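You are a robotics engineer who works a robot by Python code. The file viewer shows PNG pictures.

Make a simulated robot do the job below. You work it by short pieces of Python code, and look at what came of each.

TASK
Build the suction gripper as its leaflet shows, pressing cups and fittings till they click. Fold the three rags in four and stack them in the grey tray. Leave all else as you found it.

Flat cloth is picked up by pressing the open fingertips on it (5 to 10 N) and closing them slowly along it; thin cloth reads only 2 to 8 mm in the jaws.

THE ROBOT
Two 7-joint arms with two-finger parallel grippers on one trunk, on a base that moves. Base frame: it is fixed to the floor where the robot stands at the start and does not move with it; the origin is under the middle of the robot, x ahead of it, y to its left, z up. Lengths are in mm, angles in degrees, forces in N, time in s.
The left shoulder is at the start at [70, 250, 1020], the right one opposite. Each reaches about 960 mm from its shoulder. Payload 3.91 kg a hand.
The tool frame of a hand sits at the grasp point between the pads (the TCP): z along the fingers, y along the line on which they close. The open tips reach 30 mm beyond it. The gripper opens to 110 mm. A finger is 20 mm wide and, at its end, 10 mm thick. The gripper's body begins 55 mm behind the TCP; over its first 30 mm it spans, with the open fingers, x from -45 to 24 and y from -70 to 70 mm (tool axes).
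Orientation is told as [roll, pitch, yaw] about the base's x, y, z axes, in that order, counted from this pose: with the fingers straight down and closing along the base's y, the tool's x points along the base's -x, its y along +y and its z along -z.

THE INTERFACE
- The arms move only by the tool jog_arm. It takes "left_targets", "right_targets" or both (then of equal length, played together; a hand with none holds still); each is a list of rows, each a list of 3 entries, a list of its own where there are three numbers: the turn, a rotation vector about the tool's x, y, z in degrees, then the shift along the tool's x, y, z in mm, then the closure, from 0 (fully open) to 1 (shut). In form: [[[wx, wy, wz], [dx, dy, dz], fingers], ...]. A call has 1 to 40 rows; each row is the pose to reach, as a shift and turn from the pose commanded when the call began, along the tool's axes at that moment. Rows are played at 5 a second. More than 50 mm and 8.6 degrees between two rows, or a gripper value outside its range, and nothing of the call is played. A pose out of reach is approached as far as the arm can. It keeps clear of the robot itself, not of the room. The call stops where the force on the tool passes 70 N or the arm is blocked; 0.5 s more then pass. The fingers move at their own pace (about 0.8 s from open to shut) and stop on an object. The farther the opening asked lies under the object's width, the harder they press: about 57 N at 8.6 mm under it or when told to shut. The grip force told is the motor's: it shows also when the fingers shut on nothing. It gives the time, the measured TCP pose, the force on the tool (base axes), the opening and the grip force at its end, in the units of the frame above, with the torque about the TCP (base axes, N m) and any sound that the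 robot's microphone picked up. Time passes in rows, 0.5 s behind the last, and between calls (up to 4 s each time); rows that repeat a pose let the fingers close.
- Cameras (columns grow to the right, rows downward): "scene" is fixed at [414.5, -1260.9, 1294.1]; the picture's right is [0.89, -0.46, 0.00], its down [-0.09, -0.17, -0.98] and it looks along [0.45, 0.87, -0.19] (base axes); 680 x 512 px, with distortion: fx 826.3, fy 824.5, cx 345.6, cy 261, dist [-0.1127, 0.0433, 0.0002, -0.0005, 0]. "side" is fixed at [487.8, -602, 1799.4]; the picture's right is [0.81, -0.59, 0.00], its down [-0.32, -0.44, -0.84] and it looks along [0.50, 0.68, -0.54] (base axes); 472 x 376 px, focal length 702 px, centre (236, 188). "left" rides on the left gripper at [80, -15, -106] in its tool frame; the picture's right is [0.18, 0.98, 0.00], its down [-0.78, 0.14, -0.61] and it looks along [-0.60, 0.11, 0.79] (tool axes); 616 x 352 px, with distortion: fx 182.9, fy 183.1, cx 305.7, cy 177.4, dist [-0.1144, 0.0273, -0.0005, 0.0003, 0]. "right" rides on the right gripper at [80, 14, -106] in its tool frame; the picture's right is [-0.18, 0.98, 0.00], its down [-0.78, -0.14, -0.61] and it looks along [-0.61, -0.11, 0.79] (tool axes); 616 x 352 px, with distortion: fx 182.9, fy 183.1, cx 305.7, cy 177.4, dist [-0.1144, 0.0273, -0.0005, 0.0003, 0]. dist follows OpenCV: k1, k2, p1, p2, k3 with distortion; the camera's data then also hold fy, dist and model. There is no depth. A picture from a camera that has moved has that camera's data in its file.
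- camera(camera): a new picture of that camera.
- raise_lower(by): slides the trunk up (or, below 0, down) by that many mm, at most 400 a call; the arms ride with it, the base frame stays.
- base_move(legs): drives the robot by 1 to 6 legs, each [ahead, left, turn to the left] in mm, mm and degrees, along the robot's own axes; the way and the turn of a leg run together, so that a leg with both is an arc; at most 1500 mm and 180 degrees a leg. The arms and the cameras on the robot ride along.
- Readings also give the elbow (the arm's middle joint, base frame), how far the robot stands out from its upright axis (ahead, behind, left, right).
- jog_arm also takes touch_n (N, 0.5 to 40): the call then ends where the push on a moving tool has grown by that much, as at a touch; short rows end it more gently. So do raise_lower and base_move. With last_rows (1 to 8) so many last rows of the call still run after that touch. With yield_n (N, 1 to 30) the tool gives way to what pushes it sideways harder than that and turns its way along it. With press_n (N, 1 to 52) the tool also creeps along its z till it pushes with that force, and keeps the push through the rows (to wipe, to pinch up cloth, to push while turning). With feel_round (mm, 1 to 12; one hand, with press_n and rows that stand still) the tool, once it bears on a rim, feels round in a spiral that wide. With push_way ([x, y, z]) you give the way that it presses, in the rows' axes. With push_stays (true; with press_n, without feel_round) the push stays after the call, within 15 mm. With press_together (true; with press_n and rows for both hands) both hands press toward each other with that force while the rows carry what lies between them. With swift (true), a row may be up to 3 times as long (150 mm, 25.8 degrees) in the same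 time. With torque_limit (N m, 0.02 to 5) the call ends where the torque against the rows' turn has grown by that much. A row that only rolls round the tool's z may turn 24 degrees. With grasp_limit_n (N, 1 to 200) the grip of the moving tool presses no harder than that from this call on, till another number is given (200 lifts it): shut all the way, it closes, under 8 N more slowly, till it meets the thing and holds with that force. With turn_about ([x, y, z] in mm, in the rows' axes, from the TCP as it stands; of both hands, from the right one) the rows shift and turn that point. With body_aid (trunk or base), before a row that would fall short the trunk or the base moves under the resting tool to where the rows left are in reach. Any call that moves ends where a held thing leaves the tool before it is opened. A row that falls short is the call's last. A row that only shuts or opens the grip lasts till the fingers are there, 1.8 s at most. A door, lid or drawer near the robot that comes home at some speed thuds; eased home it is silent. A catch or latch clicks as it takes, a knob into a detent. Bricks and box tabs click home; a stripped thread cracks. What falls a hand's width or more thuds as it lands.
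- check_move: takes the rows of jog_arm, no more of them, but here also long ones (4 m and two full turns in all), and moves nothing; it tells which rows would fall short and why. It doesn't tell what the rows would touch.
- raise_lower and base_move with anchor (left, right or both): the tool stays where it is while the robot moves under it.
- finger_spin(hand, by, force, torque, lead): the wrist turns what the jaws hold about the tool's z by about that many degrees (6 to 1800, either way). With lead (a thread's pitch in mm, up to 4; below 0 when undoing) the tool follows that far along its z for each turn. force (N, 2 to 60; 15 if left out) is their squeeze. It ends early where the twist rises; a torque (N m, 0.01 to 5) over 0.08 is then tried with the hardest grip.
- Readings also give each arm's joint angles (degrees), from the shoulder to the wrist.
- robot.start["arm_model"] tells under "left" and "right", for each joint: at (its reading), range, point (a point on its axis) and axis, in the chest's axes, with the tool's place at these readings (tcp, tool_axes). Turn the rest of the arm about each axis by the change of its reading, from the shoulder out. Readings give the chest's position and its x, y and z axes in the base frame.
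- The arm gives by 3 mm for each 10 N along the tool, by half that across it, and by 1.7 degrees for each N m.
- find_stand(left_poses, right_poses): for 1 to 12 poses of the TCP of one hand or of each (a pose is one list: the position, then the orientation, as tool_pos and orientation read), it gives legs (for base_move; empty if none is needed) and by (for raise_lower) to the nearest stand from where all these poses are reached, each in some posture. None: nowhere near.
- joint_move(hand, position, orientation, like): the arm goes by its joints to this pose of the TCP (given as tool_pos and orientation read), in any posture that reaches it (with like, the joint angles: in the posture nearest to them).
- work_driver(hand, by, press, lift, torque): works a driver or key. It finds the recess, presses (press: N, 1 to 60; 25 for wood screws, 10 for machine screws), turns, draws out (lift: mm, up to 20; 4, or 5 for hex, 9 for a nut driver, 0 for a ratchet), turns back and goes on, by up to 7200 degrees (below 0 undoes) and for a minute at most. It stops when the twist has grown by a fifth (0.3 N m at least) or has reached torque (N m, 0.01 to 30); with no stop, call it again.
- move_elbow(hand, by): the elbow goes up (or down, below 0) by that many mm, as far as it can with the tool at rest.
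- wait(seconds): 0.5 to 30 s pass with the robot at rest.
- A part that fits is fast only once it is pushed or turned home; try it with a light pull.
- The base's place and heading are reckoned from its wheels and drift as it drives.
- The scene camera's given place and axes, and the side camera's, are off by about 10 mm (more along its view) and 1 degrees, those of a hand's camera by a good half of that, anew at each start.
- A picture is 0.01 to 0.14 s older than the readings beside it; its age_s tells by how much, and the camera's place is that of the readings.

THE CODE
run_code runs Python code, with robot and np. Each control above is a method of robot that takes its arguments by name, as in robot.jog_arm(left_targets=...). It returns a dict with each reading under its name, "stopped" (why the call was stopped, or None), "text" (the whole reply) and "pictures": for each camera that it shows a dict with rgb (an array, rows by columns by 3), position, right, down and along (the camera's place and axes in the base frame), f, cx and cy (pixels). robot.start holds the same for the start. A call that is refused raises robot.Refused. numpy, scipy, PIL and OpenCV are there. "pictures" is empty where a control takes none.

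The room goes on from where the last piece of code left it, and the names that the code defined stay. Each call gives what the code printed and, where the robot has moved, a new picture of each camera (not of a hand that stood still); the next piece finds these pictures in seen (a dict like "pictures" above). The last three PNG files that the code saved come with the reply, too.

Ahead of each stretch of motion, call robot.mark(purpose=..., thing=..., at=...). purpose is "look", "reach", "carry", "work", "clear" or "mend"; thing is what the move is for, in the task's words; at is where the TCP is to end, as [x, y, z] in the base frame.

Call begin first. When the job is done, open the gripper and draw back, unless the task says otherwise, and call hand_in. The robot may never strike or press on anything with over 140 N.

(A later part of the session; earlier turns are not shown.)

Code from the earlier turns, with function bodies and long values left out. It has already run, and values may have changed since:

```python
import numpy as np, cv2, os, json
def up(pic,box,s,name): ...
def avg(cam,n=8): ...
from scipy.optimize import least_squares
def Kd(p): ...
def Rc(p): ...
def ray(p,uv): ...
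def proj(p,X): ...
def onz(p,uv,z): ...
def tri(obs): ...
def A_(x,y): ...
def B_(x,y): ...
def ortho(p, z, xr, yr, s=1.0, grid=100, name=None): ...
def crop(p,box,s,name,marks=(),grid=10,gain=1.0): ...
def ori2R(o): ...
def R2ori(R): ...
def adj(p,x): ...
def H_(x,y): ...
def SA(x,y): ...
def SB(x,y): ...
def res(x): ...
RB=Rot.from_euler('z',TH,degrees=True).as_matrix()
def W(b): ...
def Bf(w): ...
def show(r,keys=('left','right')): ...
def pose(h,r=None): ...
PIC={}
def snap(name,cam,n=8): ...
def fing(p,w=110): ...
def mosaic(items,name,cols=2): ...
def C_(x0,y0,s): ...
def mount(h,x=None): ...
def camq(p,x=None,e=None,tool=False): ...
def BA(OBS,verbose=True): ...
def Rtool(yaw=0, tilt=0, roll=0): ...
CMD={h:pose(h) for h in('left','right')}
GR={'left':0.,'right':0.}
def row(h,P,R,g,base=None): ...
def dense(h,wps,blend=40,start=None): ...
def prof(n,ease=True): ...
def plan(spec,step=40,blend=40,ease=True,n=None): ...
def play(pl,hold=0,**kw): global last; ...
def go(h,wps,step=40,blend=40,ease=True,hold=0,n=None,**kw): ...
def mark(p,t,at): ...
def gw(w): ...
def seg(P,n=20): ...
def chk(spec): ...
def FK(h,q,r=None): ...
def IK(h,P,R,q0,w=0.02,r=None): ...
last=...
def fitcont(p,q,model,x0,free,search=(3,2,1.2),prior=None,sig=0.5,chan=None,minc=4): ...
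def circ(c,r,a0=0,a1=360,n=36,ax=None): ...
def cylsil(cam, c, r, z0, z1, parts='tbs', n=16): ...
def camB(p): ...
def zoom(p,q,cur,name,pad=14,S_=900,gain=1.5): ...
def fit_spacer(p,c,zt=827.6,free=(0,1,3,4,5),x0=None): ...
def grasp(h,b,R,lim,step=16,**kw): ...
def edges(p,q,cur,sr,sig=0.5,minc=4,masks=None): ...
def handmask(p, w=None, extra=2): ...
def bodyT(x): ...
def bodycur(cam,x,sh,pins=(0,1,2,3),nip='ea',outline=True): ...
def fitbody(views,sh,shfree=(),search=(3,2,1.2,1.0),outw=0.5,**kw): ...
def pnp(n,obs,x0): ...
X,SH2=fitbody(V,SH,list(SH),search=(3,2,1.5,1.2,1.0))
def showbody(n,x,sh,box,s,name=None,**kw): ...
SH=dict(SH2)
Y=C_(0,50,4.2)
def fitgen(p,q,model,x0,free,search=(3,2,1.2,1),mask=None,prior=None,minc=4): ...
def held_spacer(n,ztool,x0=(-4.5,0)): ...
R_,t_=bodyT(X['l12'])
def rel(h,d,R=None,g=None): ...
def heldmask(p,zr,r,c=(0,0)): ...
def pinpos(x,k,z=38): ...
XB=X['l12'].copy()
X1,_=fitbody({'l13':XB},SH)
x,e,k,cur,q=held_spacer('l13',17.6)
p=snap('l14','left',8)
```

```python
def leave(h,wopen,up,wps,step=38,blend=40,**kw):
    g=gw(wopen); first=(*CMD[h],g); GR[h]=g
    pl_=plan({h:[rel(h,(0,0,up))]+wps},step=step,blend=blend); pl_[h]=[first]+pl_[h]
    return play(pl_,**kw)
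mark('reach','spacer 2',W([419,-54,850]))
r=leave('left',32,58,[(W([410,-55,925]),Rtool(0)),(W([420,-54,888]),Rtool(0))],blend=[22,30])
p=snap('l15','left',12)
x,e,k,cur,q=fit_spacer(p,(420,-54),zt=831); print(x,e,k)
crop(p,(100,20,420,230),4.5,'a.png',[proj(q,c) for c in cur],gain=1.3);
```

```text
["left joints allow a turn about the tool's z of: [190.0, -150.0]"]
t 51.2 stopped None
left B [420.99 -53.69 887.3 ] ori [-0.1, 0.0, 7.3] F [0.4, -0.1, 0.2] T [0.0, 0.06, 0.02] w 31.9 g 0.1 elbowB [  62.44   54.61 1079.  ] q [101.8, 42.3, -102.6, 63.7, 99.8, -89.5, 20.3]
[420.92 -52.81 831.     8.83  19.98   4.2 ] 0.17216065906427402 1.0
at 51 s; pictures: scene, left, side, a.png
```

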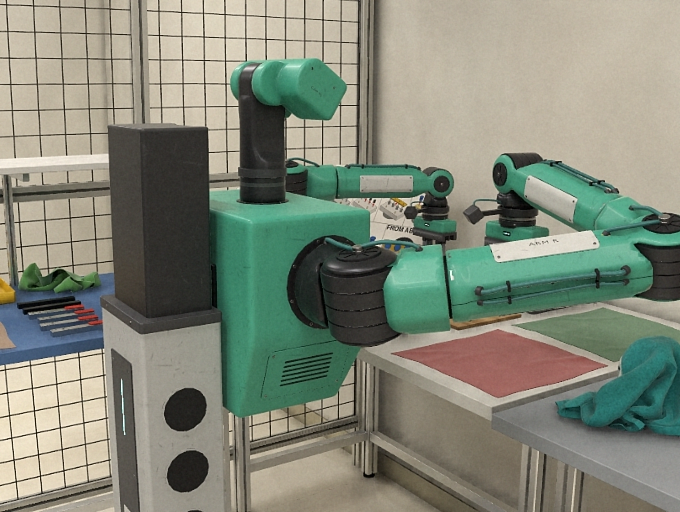

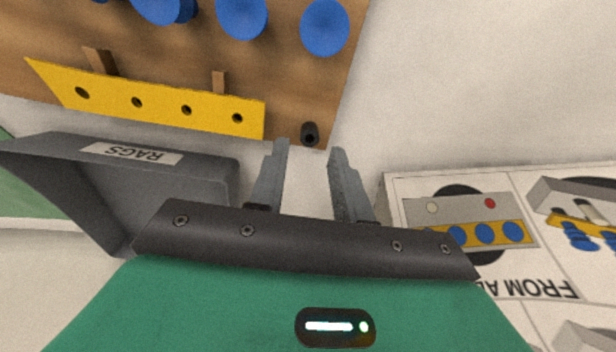

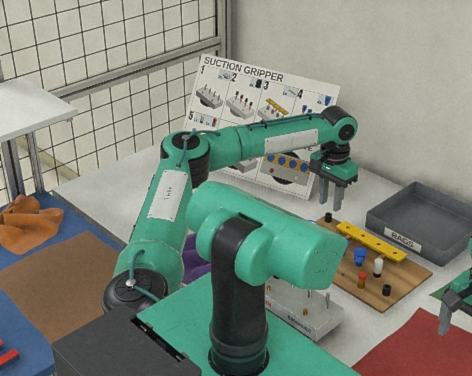

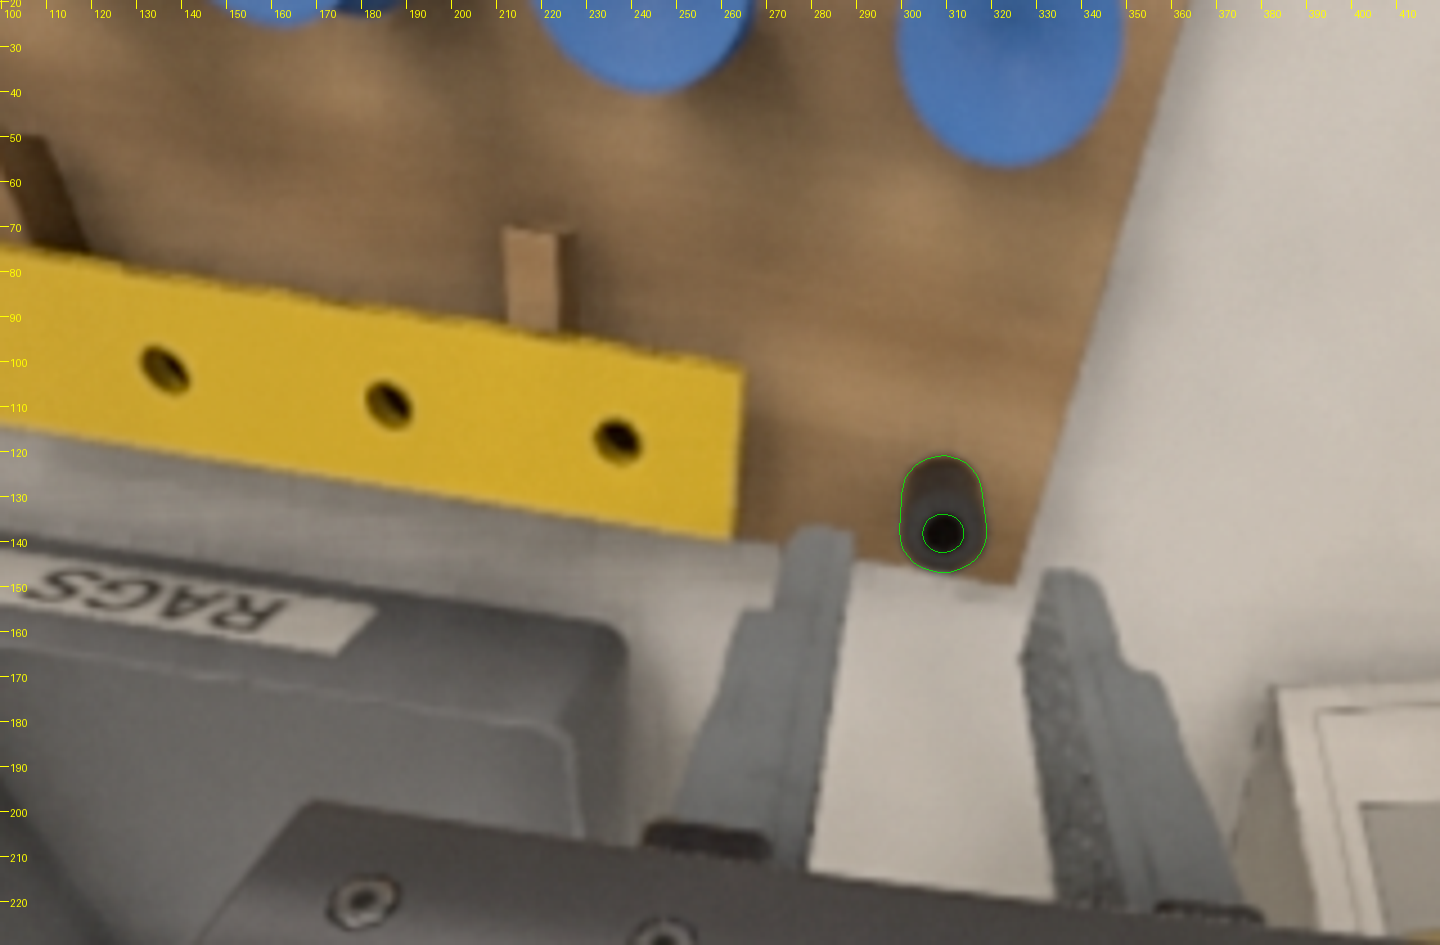

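```python
def toB(h,b,R=None,g=None):
    # move so that the measured TCP comes to b (keeps the present offset between command and reading)
    return rel(h,np.array(b,float)-Bf(last[h+'_tool_pos']),R,g)
def graspto(h,b,R,lim,step=16,**kw):
    pl_=plan({h:[toB(h,b,R)]},step=step); e=pl_[h][-1]; pl_[h]+=[e,(e[0],e[1],1.0)]
    return play(pl_,grasp_limit_n=lim,**kw)
r=graspto('left',[420.9,-52.8,848.7],Rtool(0),25)
p=snap('l16','left',8); x,e,k,cur,q=held_spacer('l16',17.6,(0,0)); print(x,e,k,(W(x[:3])-p['tp'])@p['tR'])
def bodycur(cam,x,sh,pins=(0,1,2,3),nip='ea',outline=True,sp=()):
    R,t=bodyT(x); c=(cam-t)@R; out=[]
    for k in pins:
        ctr=(sh['pa'],67.5-45*k); out+=cylsil(c,ctr,sh['pr'],0,sh['ph']-1,'s',14)+cylsil(c,ctr,sh['pr'],0,sh['ph']-.7,'tb',8)
    for k in sp:
        ctr=(sh['pa'],67.5-45*k); out+=cylsil(c,ctr,8.8,0,20,'sb',12)+cylsil(c,ctr,sh['pr'],24,sh['ph']-1,'s',6)
    for n in nip: out+=cylsil(c,(sh[n+'a'],sh[n+'b']),sh[n+'r'],0,sh[n+'h']-.4,'tbs',10)
    if outline:
        a,b=sh['Wd']/2,sh['L']/2; cs=np.array([[-a,-b,0],[a,-b,0],[a,b,0],[-a,b,0],[-a,-b,0]])
        for i in range(4): out.append(np.linspace(cs[i],cs[i+1],24)[2:-2])
    return [o@R.T+t for o in out]
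XB=X1['l13'].copy()
if 16<r['left_width']<19:
    mark('carry','spacer 2',W([144.6,-190,882]))
    r=go('left',[rel('left',(0,0,85)),(W([150,-190,945]),Rtool(0)),(W([145.2,-190.1,926]),Rtool(0))],step=34,blend=[45,10])
    p=snap('l17','left',16); p['held']=heldmask(p,(17,38),9)
    kw=dict(pins=(1,2,3),sp=(0,))
    X1,_=fitbody({'l17':XB},SH,**kw); print(X1,pinpos(X1['l17'],1))
    x,e,k,cur,q=held_spacer('l17',17.6,(0,0)); print(x,e,k)
    showbody('l17',X1['l17'],SH,(160,25,420,190),5.8,'a.png',**kw)
```

```text
["left joints allow a turn about the tool's z of: [190.0, -150.0]"]
t 53.7 stopped None
left B [420.33 -53.3  849.2 ] ori [-0.2, 0.2, 7.3] F [0.0, 0.0, 0.4] T [0.0, 0.0, 0.0] w 16.8 g 20.2 elbowB [  63.72   57.57 1061.1 ] q [98.4, 42.7, -102.3, 64.2, 98.5, -86.7, 20.5]
[421.44 -52.85 831.6    8.84  20.64   4.28] 0.19 1.0 [-1.17  0.51 17.59]
["left joints allow a turn about the tool's z of: [230.0, -110.0]"]
t 57.0 stopped None
left B [ 145.26 -189.8   926.4 ] ori [-0.1, 0.2, 7.3] F [0.5, -0.1, 0.1] T [0.01, 0.07, 0.01] w 16.8 g 20.4 elbowB [ -36.41  134.63 1100.9 ] q [112.5, 59.4, -99.5, 124.5, 105.0, -91.8, 64.3]
{'l17': array([ 126.58, -211.85,  843.75,    0.77,    0.05,   -1.46])} [ 144.5  -189.14  882.25]
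[ 146.27 -189.4   908.8     8.86   20.14    4.29] 0.14 1.0
at 57 s; pictures: scene, left, side, a.png
```

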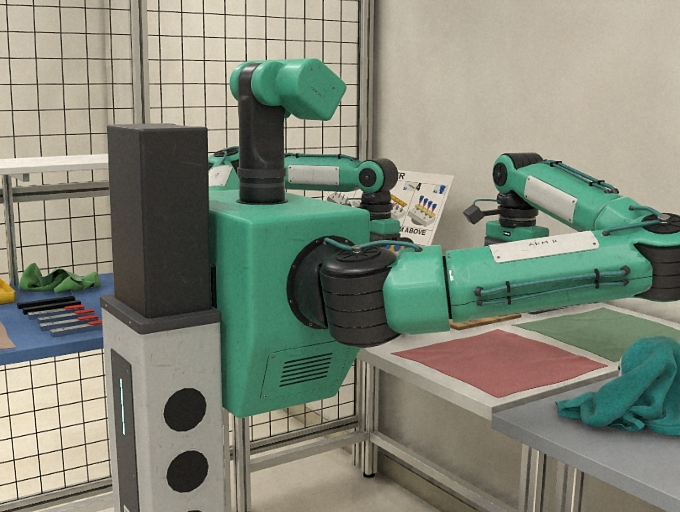

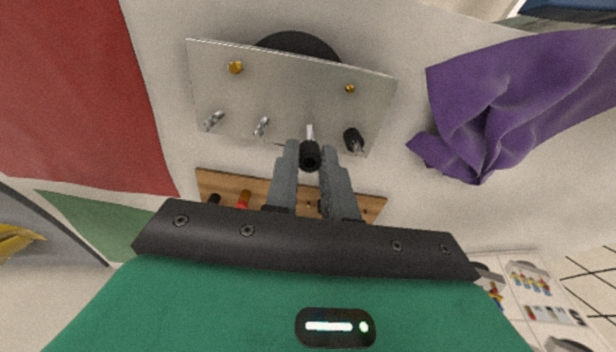

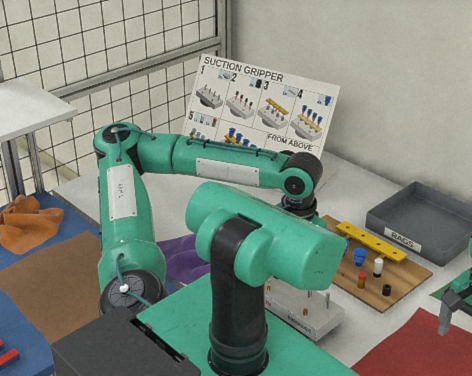

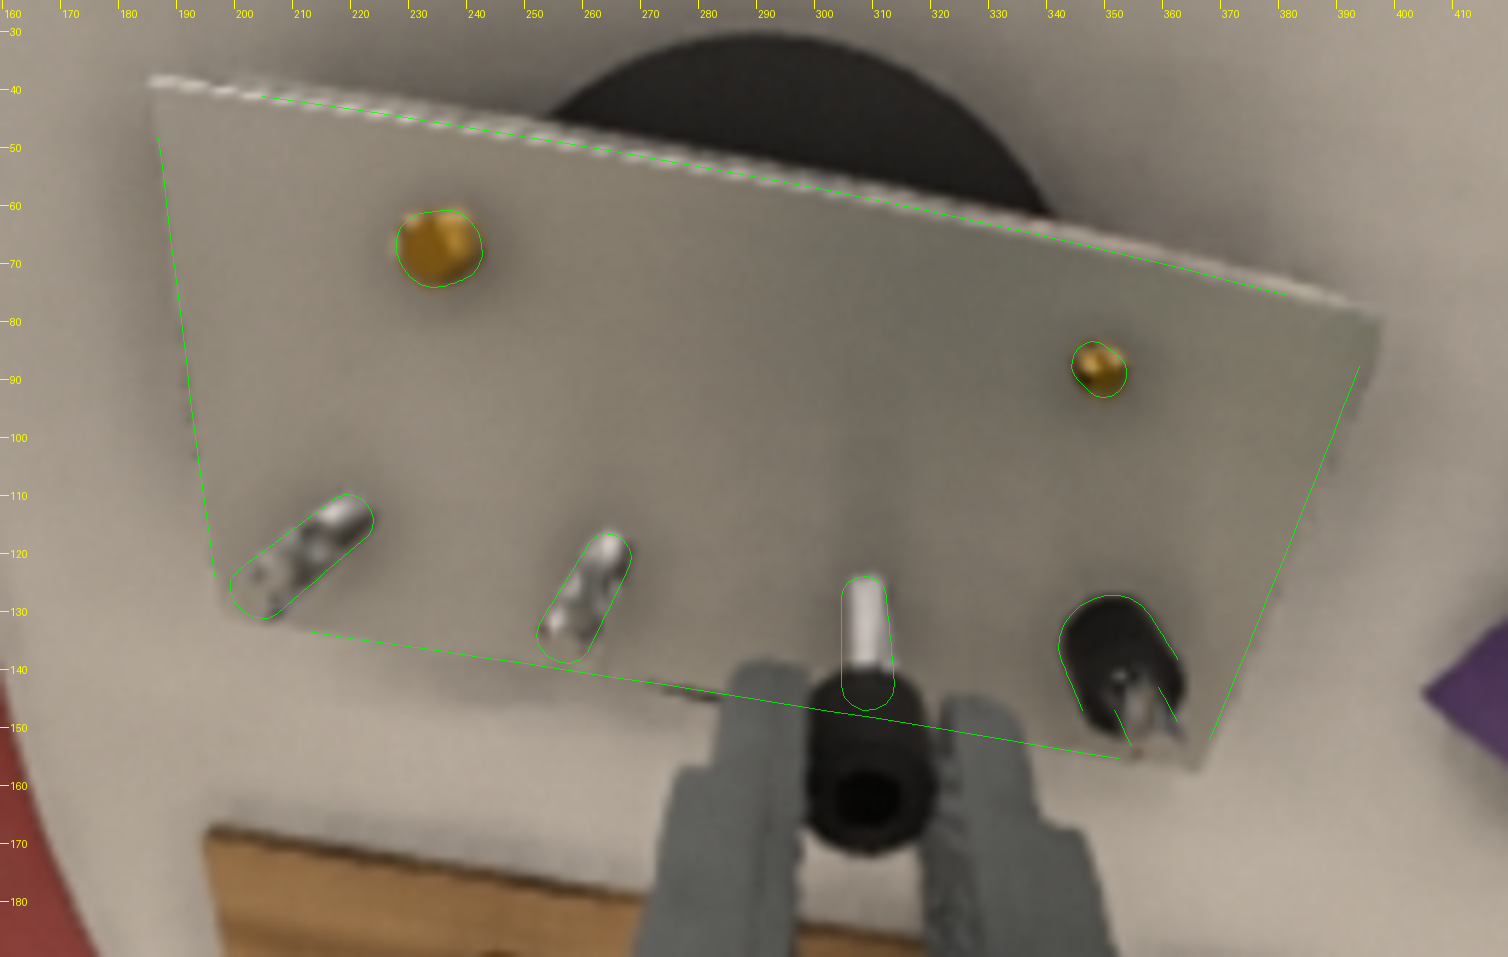

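```python
def locate(n,x0=None,outw=0.4,search=(3,2,1.2,1),**kw):
    p=PIC[n];q=camB(p); mk=handmask(p)|p.get('held',False); x=np.array(XB if x0 is None else x0,float); x[4:]=0
    for sr in search:
        T,N,w=edges(p,q,bodycur(q['position'],x,SH,**kw),sr,masks=mk)
        if kw.get('outline',True): w[-80:]*=outw
        f=lambda z:((proj(q,np.concatenate(bodycur(q['position'],np.r_[z,0,0],SH,**kw)))-T)*N).sum(1)*w
        x[:4]=least_squares(f,x[:4],loss='cauchy',f_scale=.3).x
    return x
for n,kw in (('l12',{}),('l13',{}),('l17',dict(pins=(1,2,3),sp=(0,))),('l17',dict(pins=(1,2,3))),('l17',dict(pins=(1,2,3),sp=(0,),outline=False))):
    x=locate(n,**kw); print(n,x,pinpos(x,1))
```

```text
l12 [ 125.94 -212.59  843.47    0.66    0.      0.  ] [ 144.89 -189.87  881.47]
l13 [ 126.28 -212.94  843.32    0.47    0.      0.  ] [ 145.3  -190.29  881.32]
l17 [ 126.26 -211.57  844.5     0.57    0.      0.  ] [ 145.24 -188.88  882.5 ]
l17 [ 126.   -211.1   845.83    0.41    0.      0.  ] [ 145.04 -188.47  883.83]
l17 [ 126.33 -211.87  844.51    0.8     0.      0.  ] [ 145.22 -189.11  882.51]
at 57 s; pictures: none, as the robot has not moved
```

```python
r=go('left',[rel('left',(-1.05,0.5,-2)),rel('left',(-1.05,0.5,-48))],step=4.5,ease=False,touch_n=5,blend=0)
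p=snap('l18','left',6); crop(p,(230,70,390,210),6,'a.png',gain=1.3);
```

```text
["left joints allow a turn about the tool's z of: [230.0, -110.0]", "stopped in row 11 (left hand): the force on the tool changed by as much as was asked; the commanded pose now lies on the row's line, as far along as the tool got"]
t 60.0 stopped stopped in row 11 (left hand): the force on the tool changed by as much as was asked; the commanded pose now lies on the row's line, as far along as the tool got
left B [ 144.51 -189.31  880.8 ] ori [-0.1, 0.2, 7.3] F [2.5, 0.0, 0.6] T [-0.01, 0.01, 0.0] w 16.8 g 20.2 elbowB [ -35.17  136.48 1085.9 ] q [108.8, 60.0, -102.7, 126.1, 99.7, -87.5, 64.8]
at 60 s; pictures: scene, left, side, a.png
```

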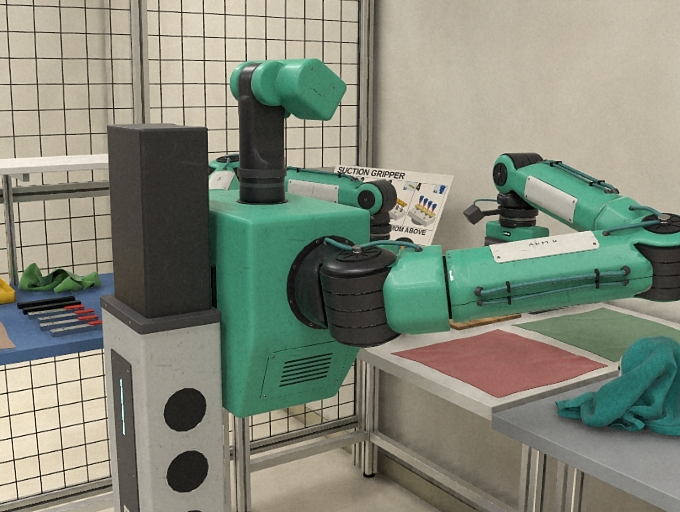

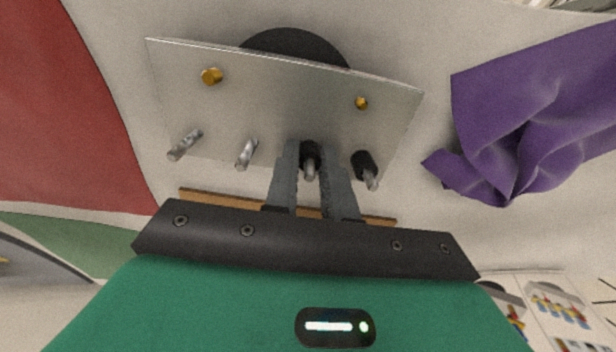

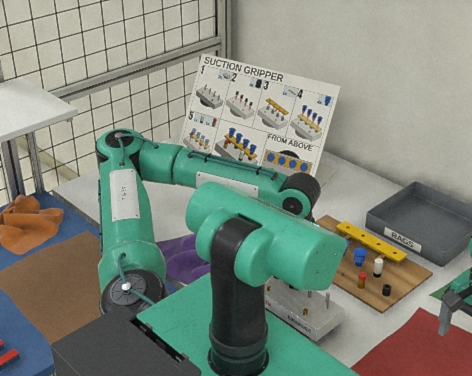

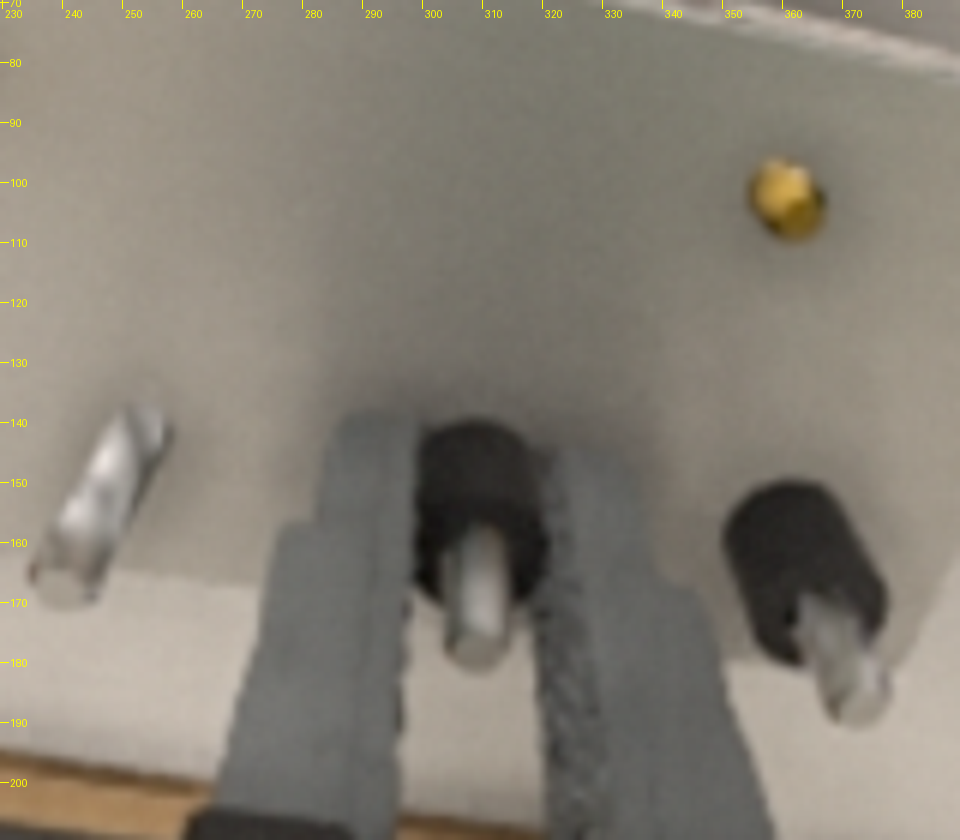

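```python
mark('reach','spacer 3',W([306,-312,849]))
r=leave('left',32,58,[(W([298,-306,928]),Rtool(0)),(W([306,-312,890]),Rtool(0))],blend=[22,30])
p=snap('l19','left',12)
x,e,k,cur,q=fit_spacer(p,(306,-312),zt=831); print(x,e,k)
crop(p,(200,60,520,230),4.5,'a.png',[proj(q,c) for c in cur],gain=1.3);
```

```text
["left joints allow a turn about the tool's z of: [230.0, -110.0]"]
t 63.4 stopped None
left B [ 305.42 -312.65  890.8 ] ori [0.3, -0.2, 6.9] F [0.3, -0.2, 0.3] T [0.05, 0.05, 0.0] w 31.9 g 0.1 elbowB [  97.16   -4.01 1104.9 ] q [104.7, 32.1, -101.1, 93.8, 101.7, -86.1, 59.6]
[ 305.37 -311.26  831.      8.76   19.55    4.2 ] 0.16934660252279116 1.0
at 63 s; pictures: scene, left, side, a.png
```

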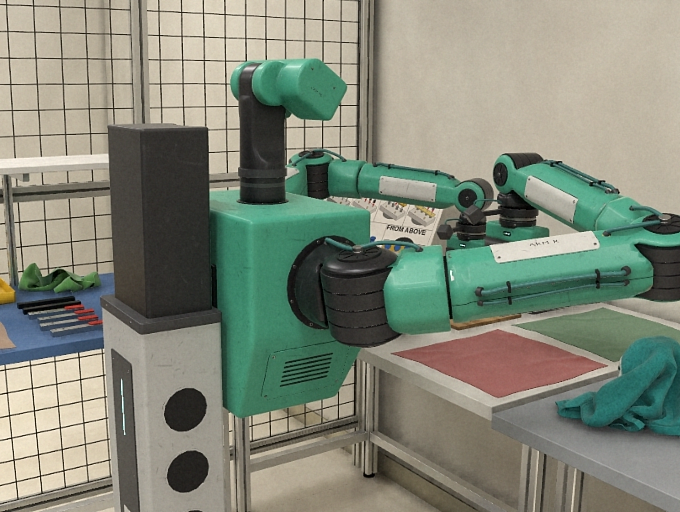

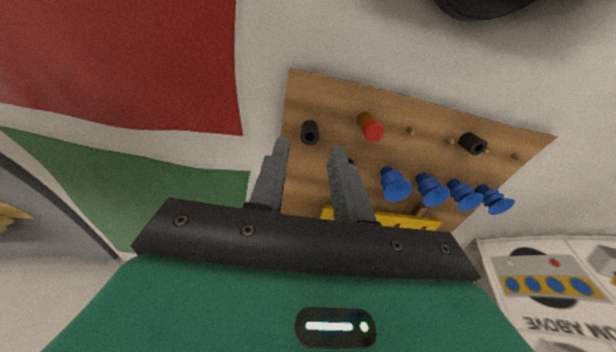

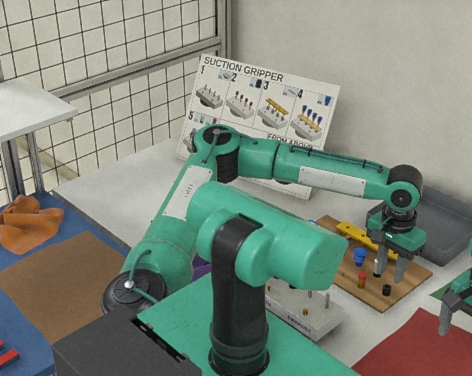

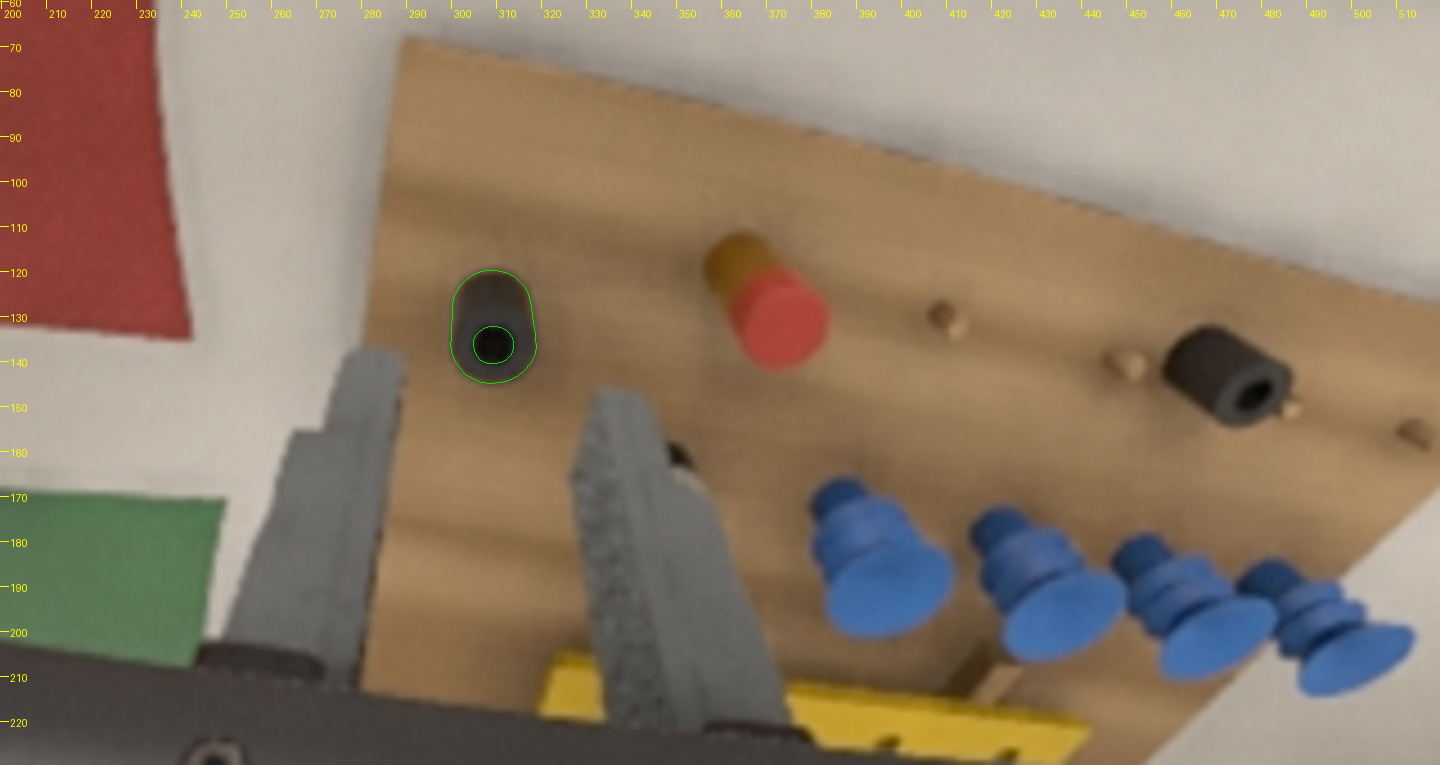

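```python
r=graspto('left',[305.7,-311.5,847.8],Rtool(0),25)
zt=Bf(last['left_tool_pos'])[2]-830.0
p=snap('l20','left',8); x,e,k,cur,q=held_spacer('l20',zt,(0,0)); print(zt,x,e,k,(W(x[:3])-p['tp'])@p['tR'])
if 16<r['left_width']<19:
    mark('carry','spacer 3',W([145.6,-279.5,882]))
    r=go('left',[rel('left',(0,0,85)),(W([150,-280,945]),Rtool(0)),(W([145.5,-279.5,926]),Rtool(0))],step=34,blend=[45,10])
    p=snap('l21','left',16); p['held']=heldmask(p,(17,38),9)
    kw=dict(pins=(2,3),sp=(0,1))
    for k_ in (kw,dict(kw,outline=False)):
        xb=locate('l21',**k_); print(xb,pinpos(xb,3))
    x,e,k,cur,q=held_spacer('l21',zt,(0,0)); print(x,e,k)
    showbody('l21',xb,SH,(240,35,500,200),5.8,'a.png',**kw)
```

```text
["left joints allow a turn about the tool's z of: [230.0, -110.0]"]
t 65.7 stopped None
left B [ 305.65 -310.86  847.1 ] ori [0.2, -0.1, 6.9] F [0.6, 0.1, 0.2] T [-0.01, 0.08, 0.0] w 17.1 g 20.9 elbowB [ 101.38   -1.72 1082.  ] q [100.9, 32.4, -102.2, 94.4, 98.3, -83.0, 60.0]
17.100000000000023 [ 306.58 -310.33  830.      9.     19.81    4.29] 0.16 1.0 [-0.9   0.47 17.1 ]
["left joints allow a turn about the tool's z of: [250.0, -100.0]"]
t 68.1 stopped None
left B [ 144.31 -278.68  926.1 ] ori [0.2, -0.1, 6.9] F [-0.1, 0.0, 0.4] T [0.0, -0.01, 0.01] w 17.1 g 20.9 elbowB [  30.39   74.58 1125.9 ] q [111.9, 46.0, -98.5, 123.5, 106.3, -88.1, 75.6]
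[ 126.57 -209.7   845.05    0.28    0.      0.  ] [ 146.1  -277.11  883.05]
[ 127.1  -209.23  843.28    0.6     0.      0.  ] [ 147.01 -276.53  881.28]
[ 145.23 -278.15  909.      8.87   19.87    4.31] 0.13 1.0
at 68 s; pictures: scene, left, side, a.png
```

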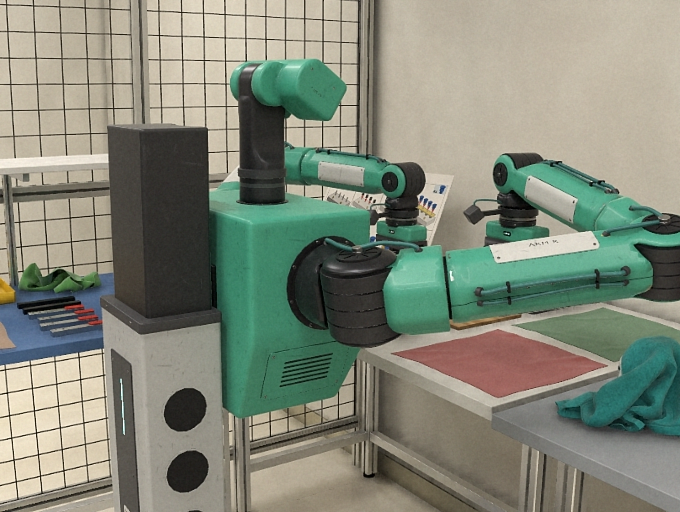

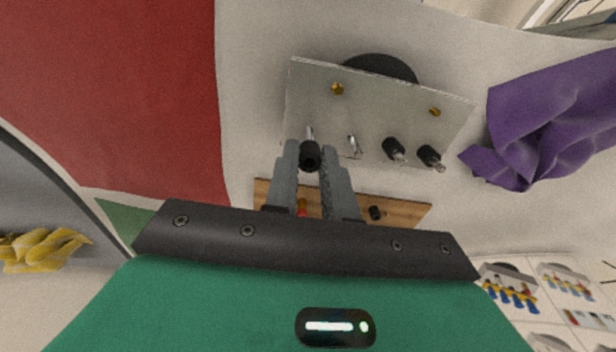

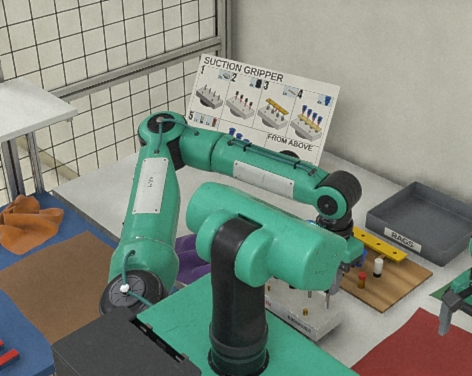

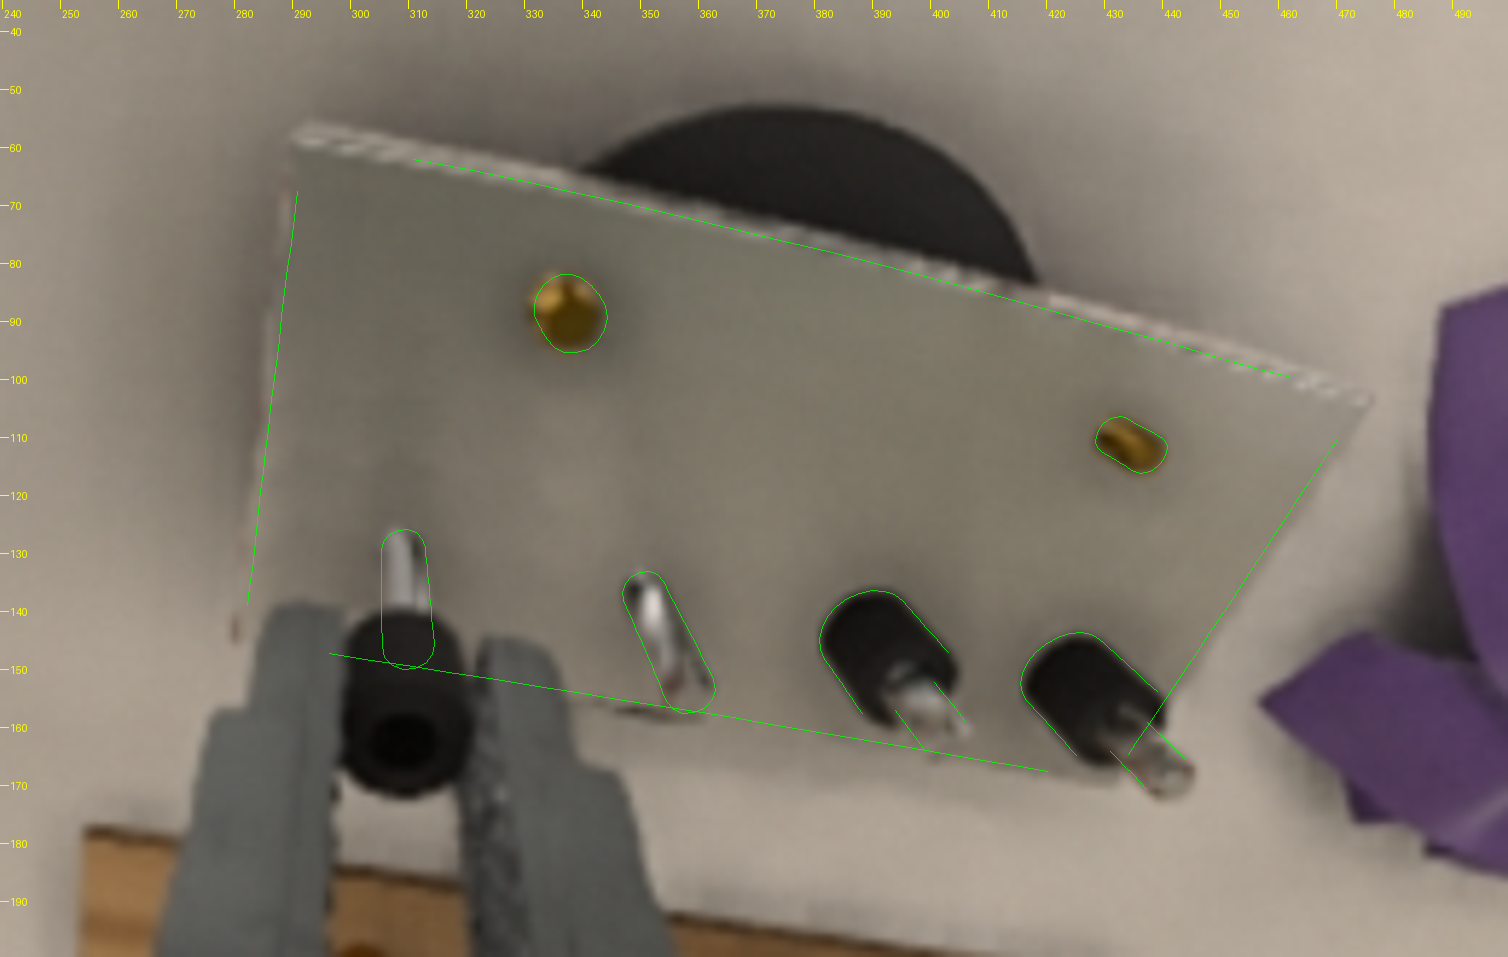

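```python
r=go('left',[rel('left',(1.4,1.15,-2)),rel('left',(1.4,1.15,-48))],step=4.5,ease=False,touch_n=5,blend=0)
p=snap('l22','left',6); crop(p,(230,70,490,210),5,'a.png',gain=1.3);
```

```text
["left joints allow a turn about the tool's z of: [250.0, -100.0]", "stopped in row 11 (left hand): the force on the tool changed by as much as was asked; the commanded pose now lies on the row's line, as far along as the tool got"]
t 71.1 stopped stopped in row 11 (left hand): the force on the tool changed by as much as was asked; the commanded pose now lies on the row's line, as far along as the tool got
left B [ 146.31 -278.03  880.8 ] ori [0.2, -0.2, 6.8] F [1.9, 0.2, 0.1] T [-0.01, 0.03, 0.0] w 17.1 g 20.9 elbowB [  37.71   75.87 1102.9 ] q [107.3, 46.2, -100.8, 124.7, 100.5, -84.9, 76.4]
at 71 s; pictures: scene, left, side, a.png
```

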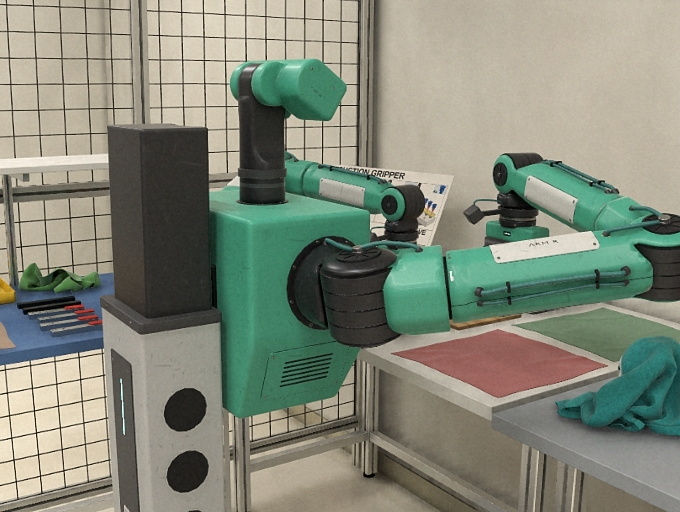

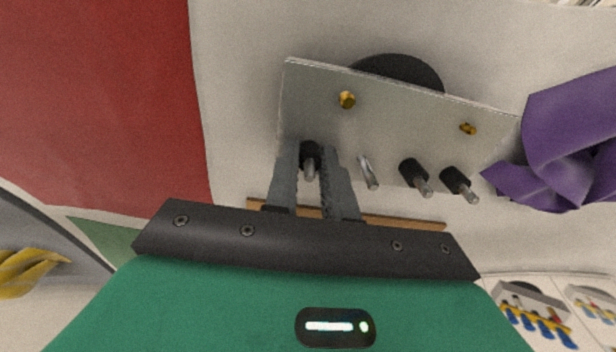

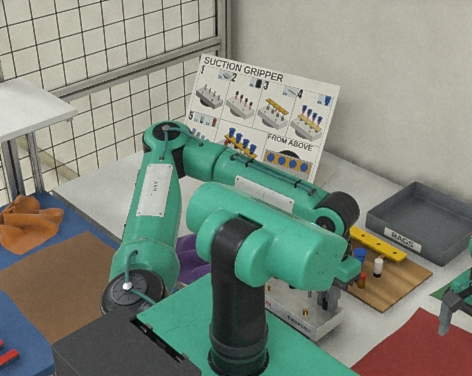

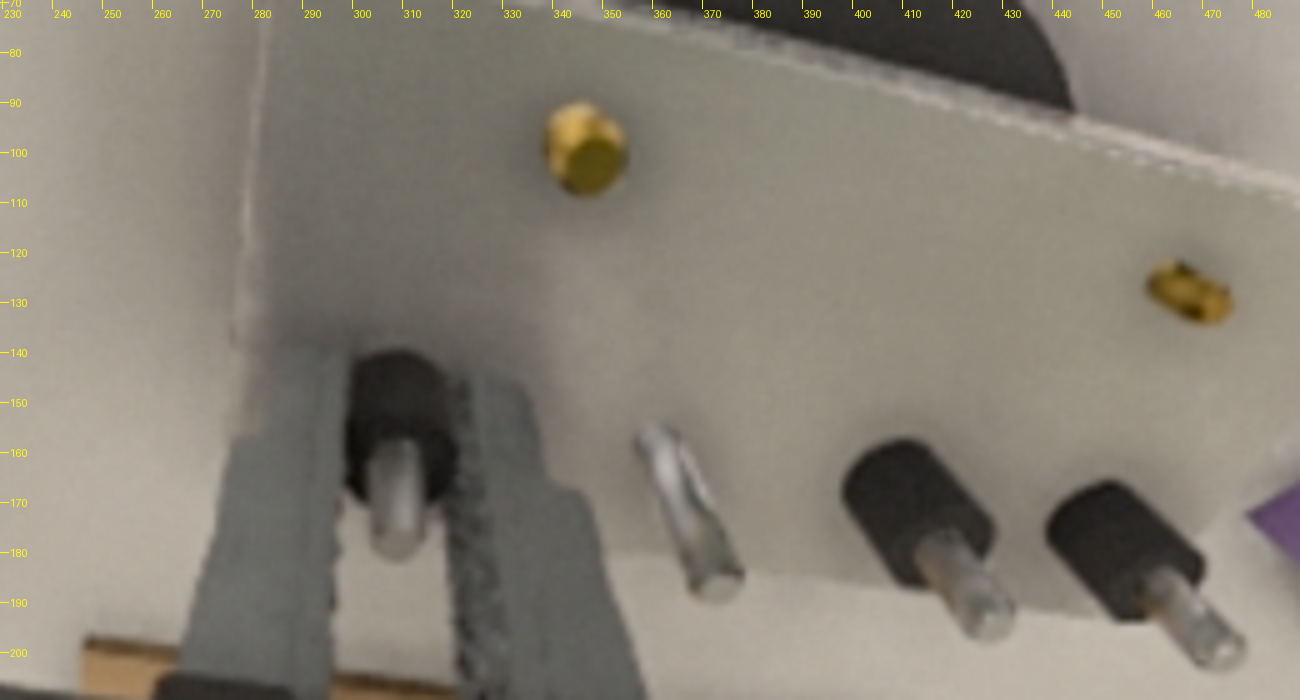

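```python
mark('reach','spacer 4',W([279.5,-139,849]))
r=leave('left',32,58,[(W([272,-146,930]),Rtool(-80)),(W([279.5,-139,890]),Rtool(-90))],blend=[22,30],step=42)
p=snap('l23','left',12)
x,e,k,cur,q=fit_spacer(p,(279.5,-139),zt=830.5); print(x,e,k)
crop(p,(200,20,520,230),4.5,'a.png',[proj(q,c) for c in cur],gain=1.3);
```

```text
["left joints allow a turn about the tool's z of: [120.0, -210.0]"]
t 75.8 stopped None
left B [ 279.02 -138.66  889.6 ] ori [-0.2, -0.3, -82.3] F [0.3, -0.2, 0.3] T [0.02, 0.05, 0.01] w 31.9 g 0.1 elbowB [   4.32  113.15 1067.  ] q [101.6, 54.2, -96.2, 100.5, 97.4, -91.8, -43.7]
[ 278.76 -139.66  830.5     8.75   20.45    4.08] 0.179319449230533 0.9772727272727273
at 76 s; pictures: scene, left, side, a.png
```

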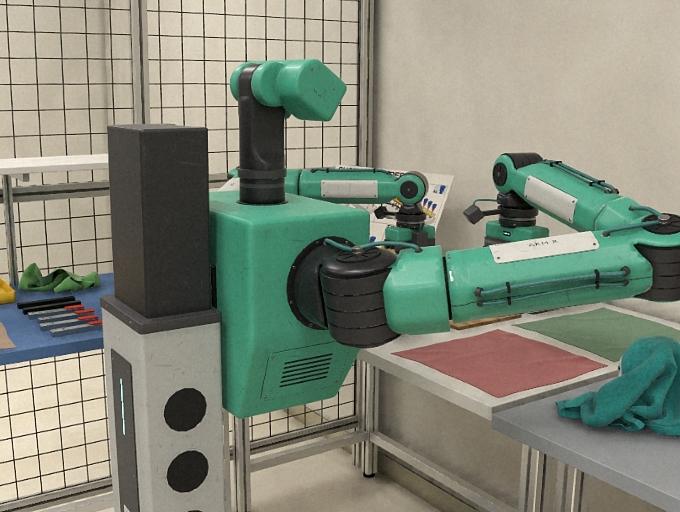

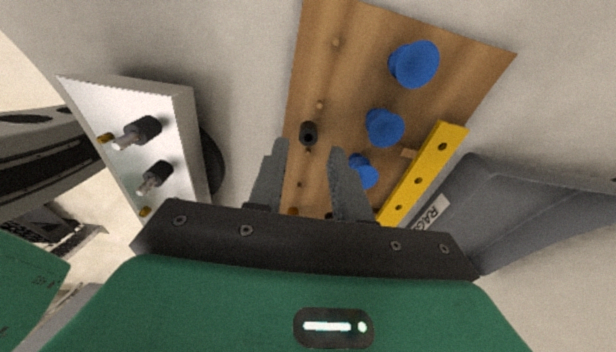

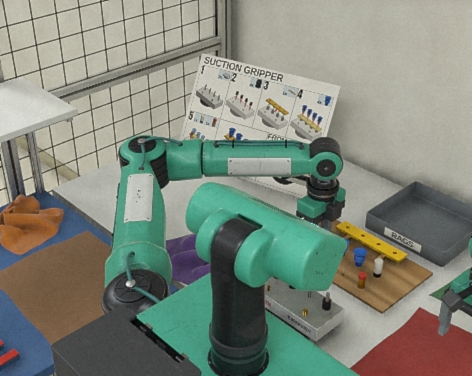

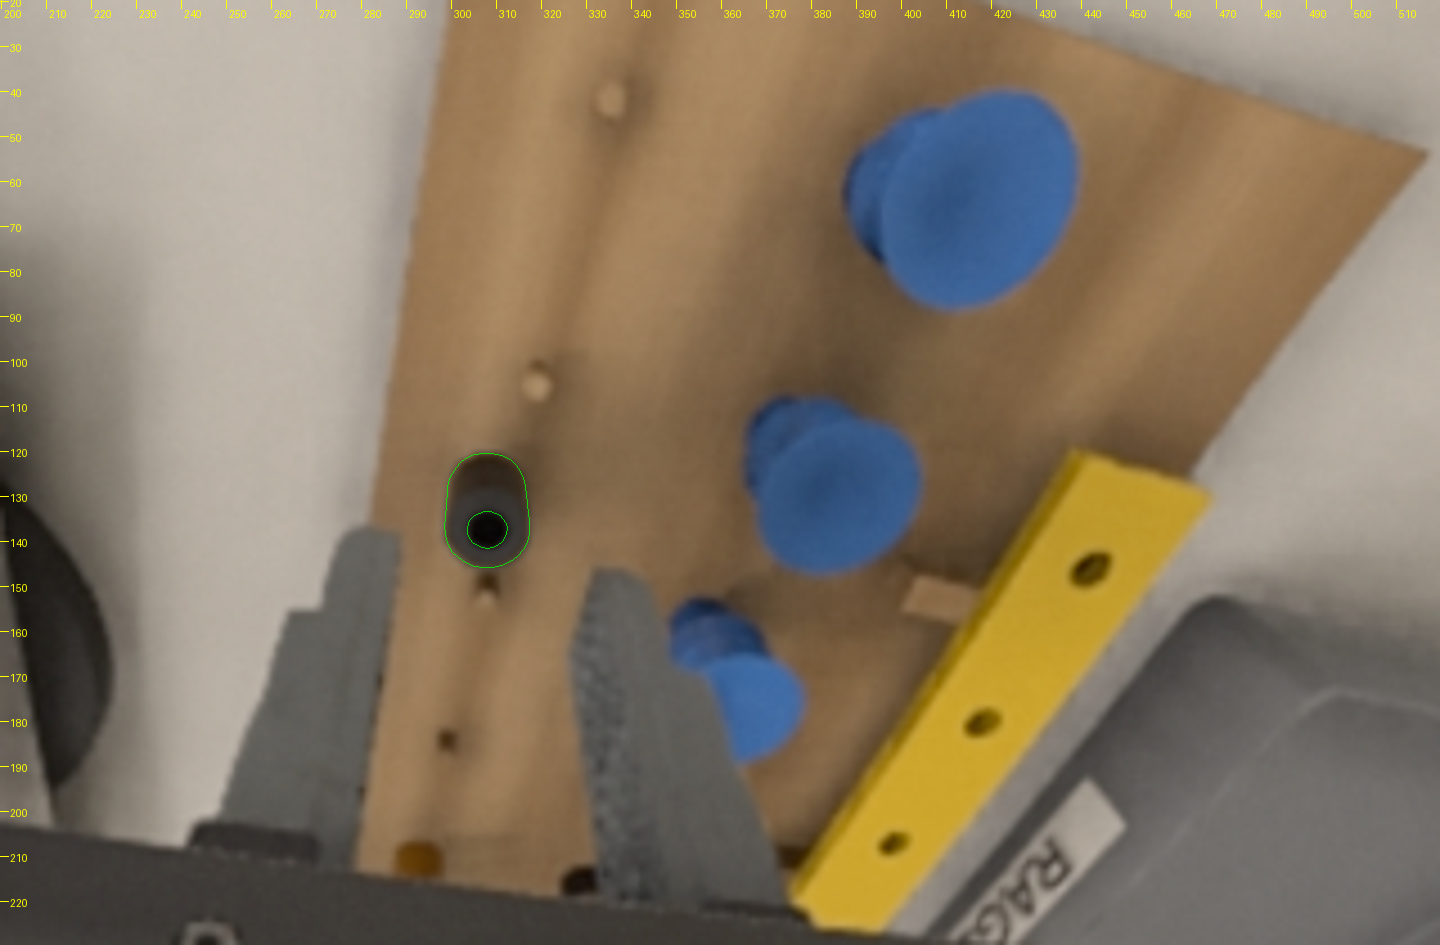

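```python
r=graspto('left',[278.6,-139.4,848.2],Rtool(-90),25)
zt=Bf(last['left_tool_pos'])[2]-831.0
p=snap('l24','left',8); x,e,k,cur,q=held_spacer('l24',zt,(0,0)); print(zt,x,e,k,(W(x[:3])-p['tp'])@p['tR'])
if 16<r['left_width']<19:
    mark('carry','spacer 4',W([145.6,-233.5,882]))
    r=go('left',[rel('left',(0,0,85)),(W([150,-233,945]),Rtool(-90)),(W([146,-233.5,926]),Rtool(-90))],step=34,blend=[45,10])
    p=snap('l25','left',16); p['held']=heldmask(p,(17,38),9)
    kw=dict(pins=(2,),sp=(0,1))
    for k_ in (kw,dict(kw,outline=False)):
        xb=locate('l25',search=(4,3,2,1.2,1),**k_); print(xb,pinpos(xb,2))
    x,e,k,cur,q=held_spacer('l25',zt,(0,0)); print(x,e,k)
    showbody('l25',xb,SH,(200,0,420,200),5.8,'a.png',**kw)
```

```text
["left joints allow a turn about the tool's z of: [120.0, -210.0]"]
t 78.2 stopped None
left B [ 278.87 -139.85  848.  ] ori [-0.3, -0.1, -82.7] F [0.4, 0.2, 0.7] T [-0.01, 0.03, 0.0] w 16.5 g 22.7 elbowB [   5.25  113.34 1050.  ] q [97.7, 54.4, -97.0, 101.2, 94.3, -88.4, -43.6]
17.0 [ 278.68 -139.35  831.      8.89   20.19    4.24] 0.24 1.0 [ 0.54 -0.1  17.  ]
["left joints allow a turn about the tool's z of: [150.0, -190.0]"]
t 80.7 stopped None
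left B [ 145.68 -234.31  925.8 ] ori [-0.3, 0.1, -82.7] F [0.0, -0.4, 0.6] T [0.05, 0.0, 0.0] w 16.5 g 22.0 elbowB [   4.73  108.46 1091.1 ] q [106.3, 53.1, -92.2, 124.1, 104.2, -93.5, -18.8]
[ 125.26 -212.74  843.21    0.47    0.      0.  ] [ 144.65 -235.08  881.21]
[ 125.26 -212.74  843.19    0.46    0.      0.  ] [ 144.64 -235.09  881.19]
[ 145.42 -233.75  908.8     8.68   20.54    4.24] 0.19 0.91
at 81 s; pictures: scene, left, side, a.png
```

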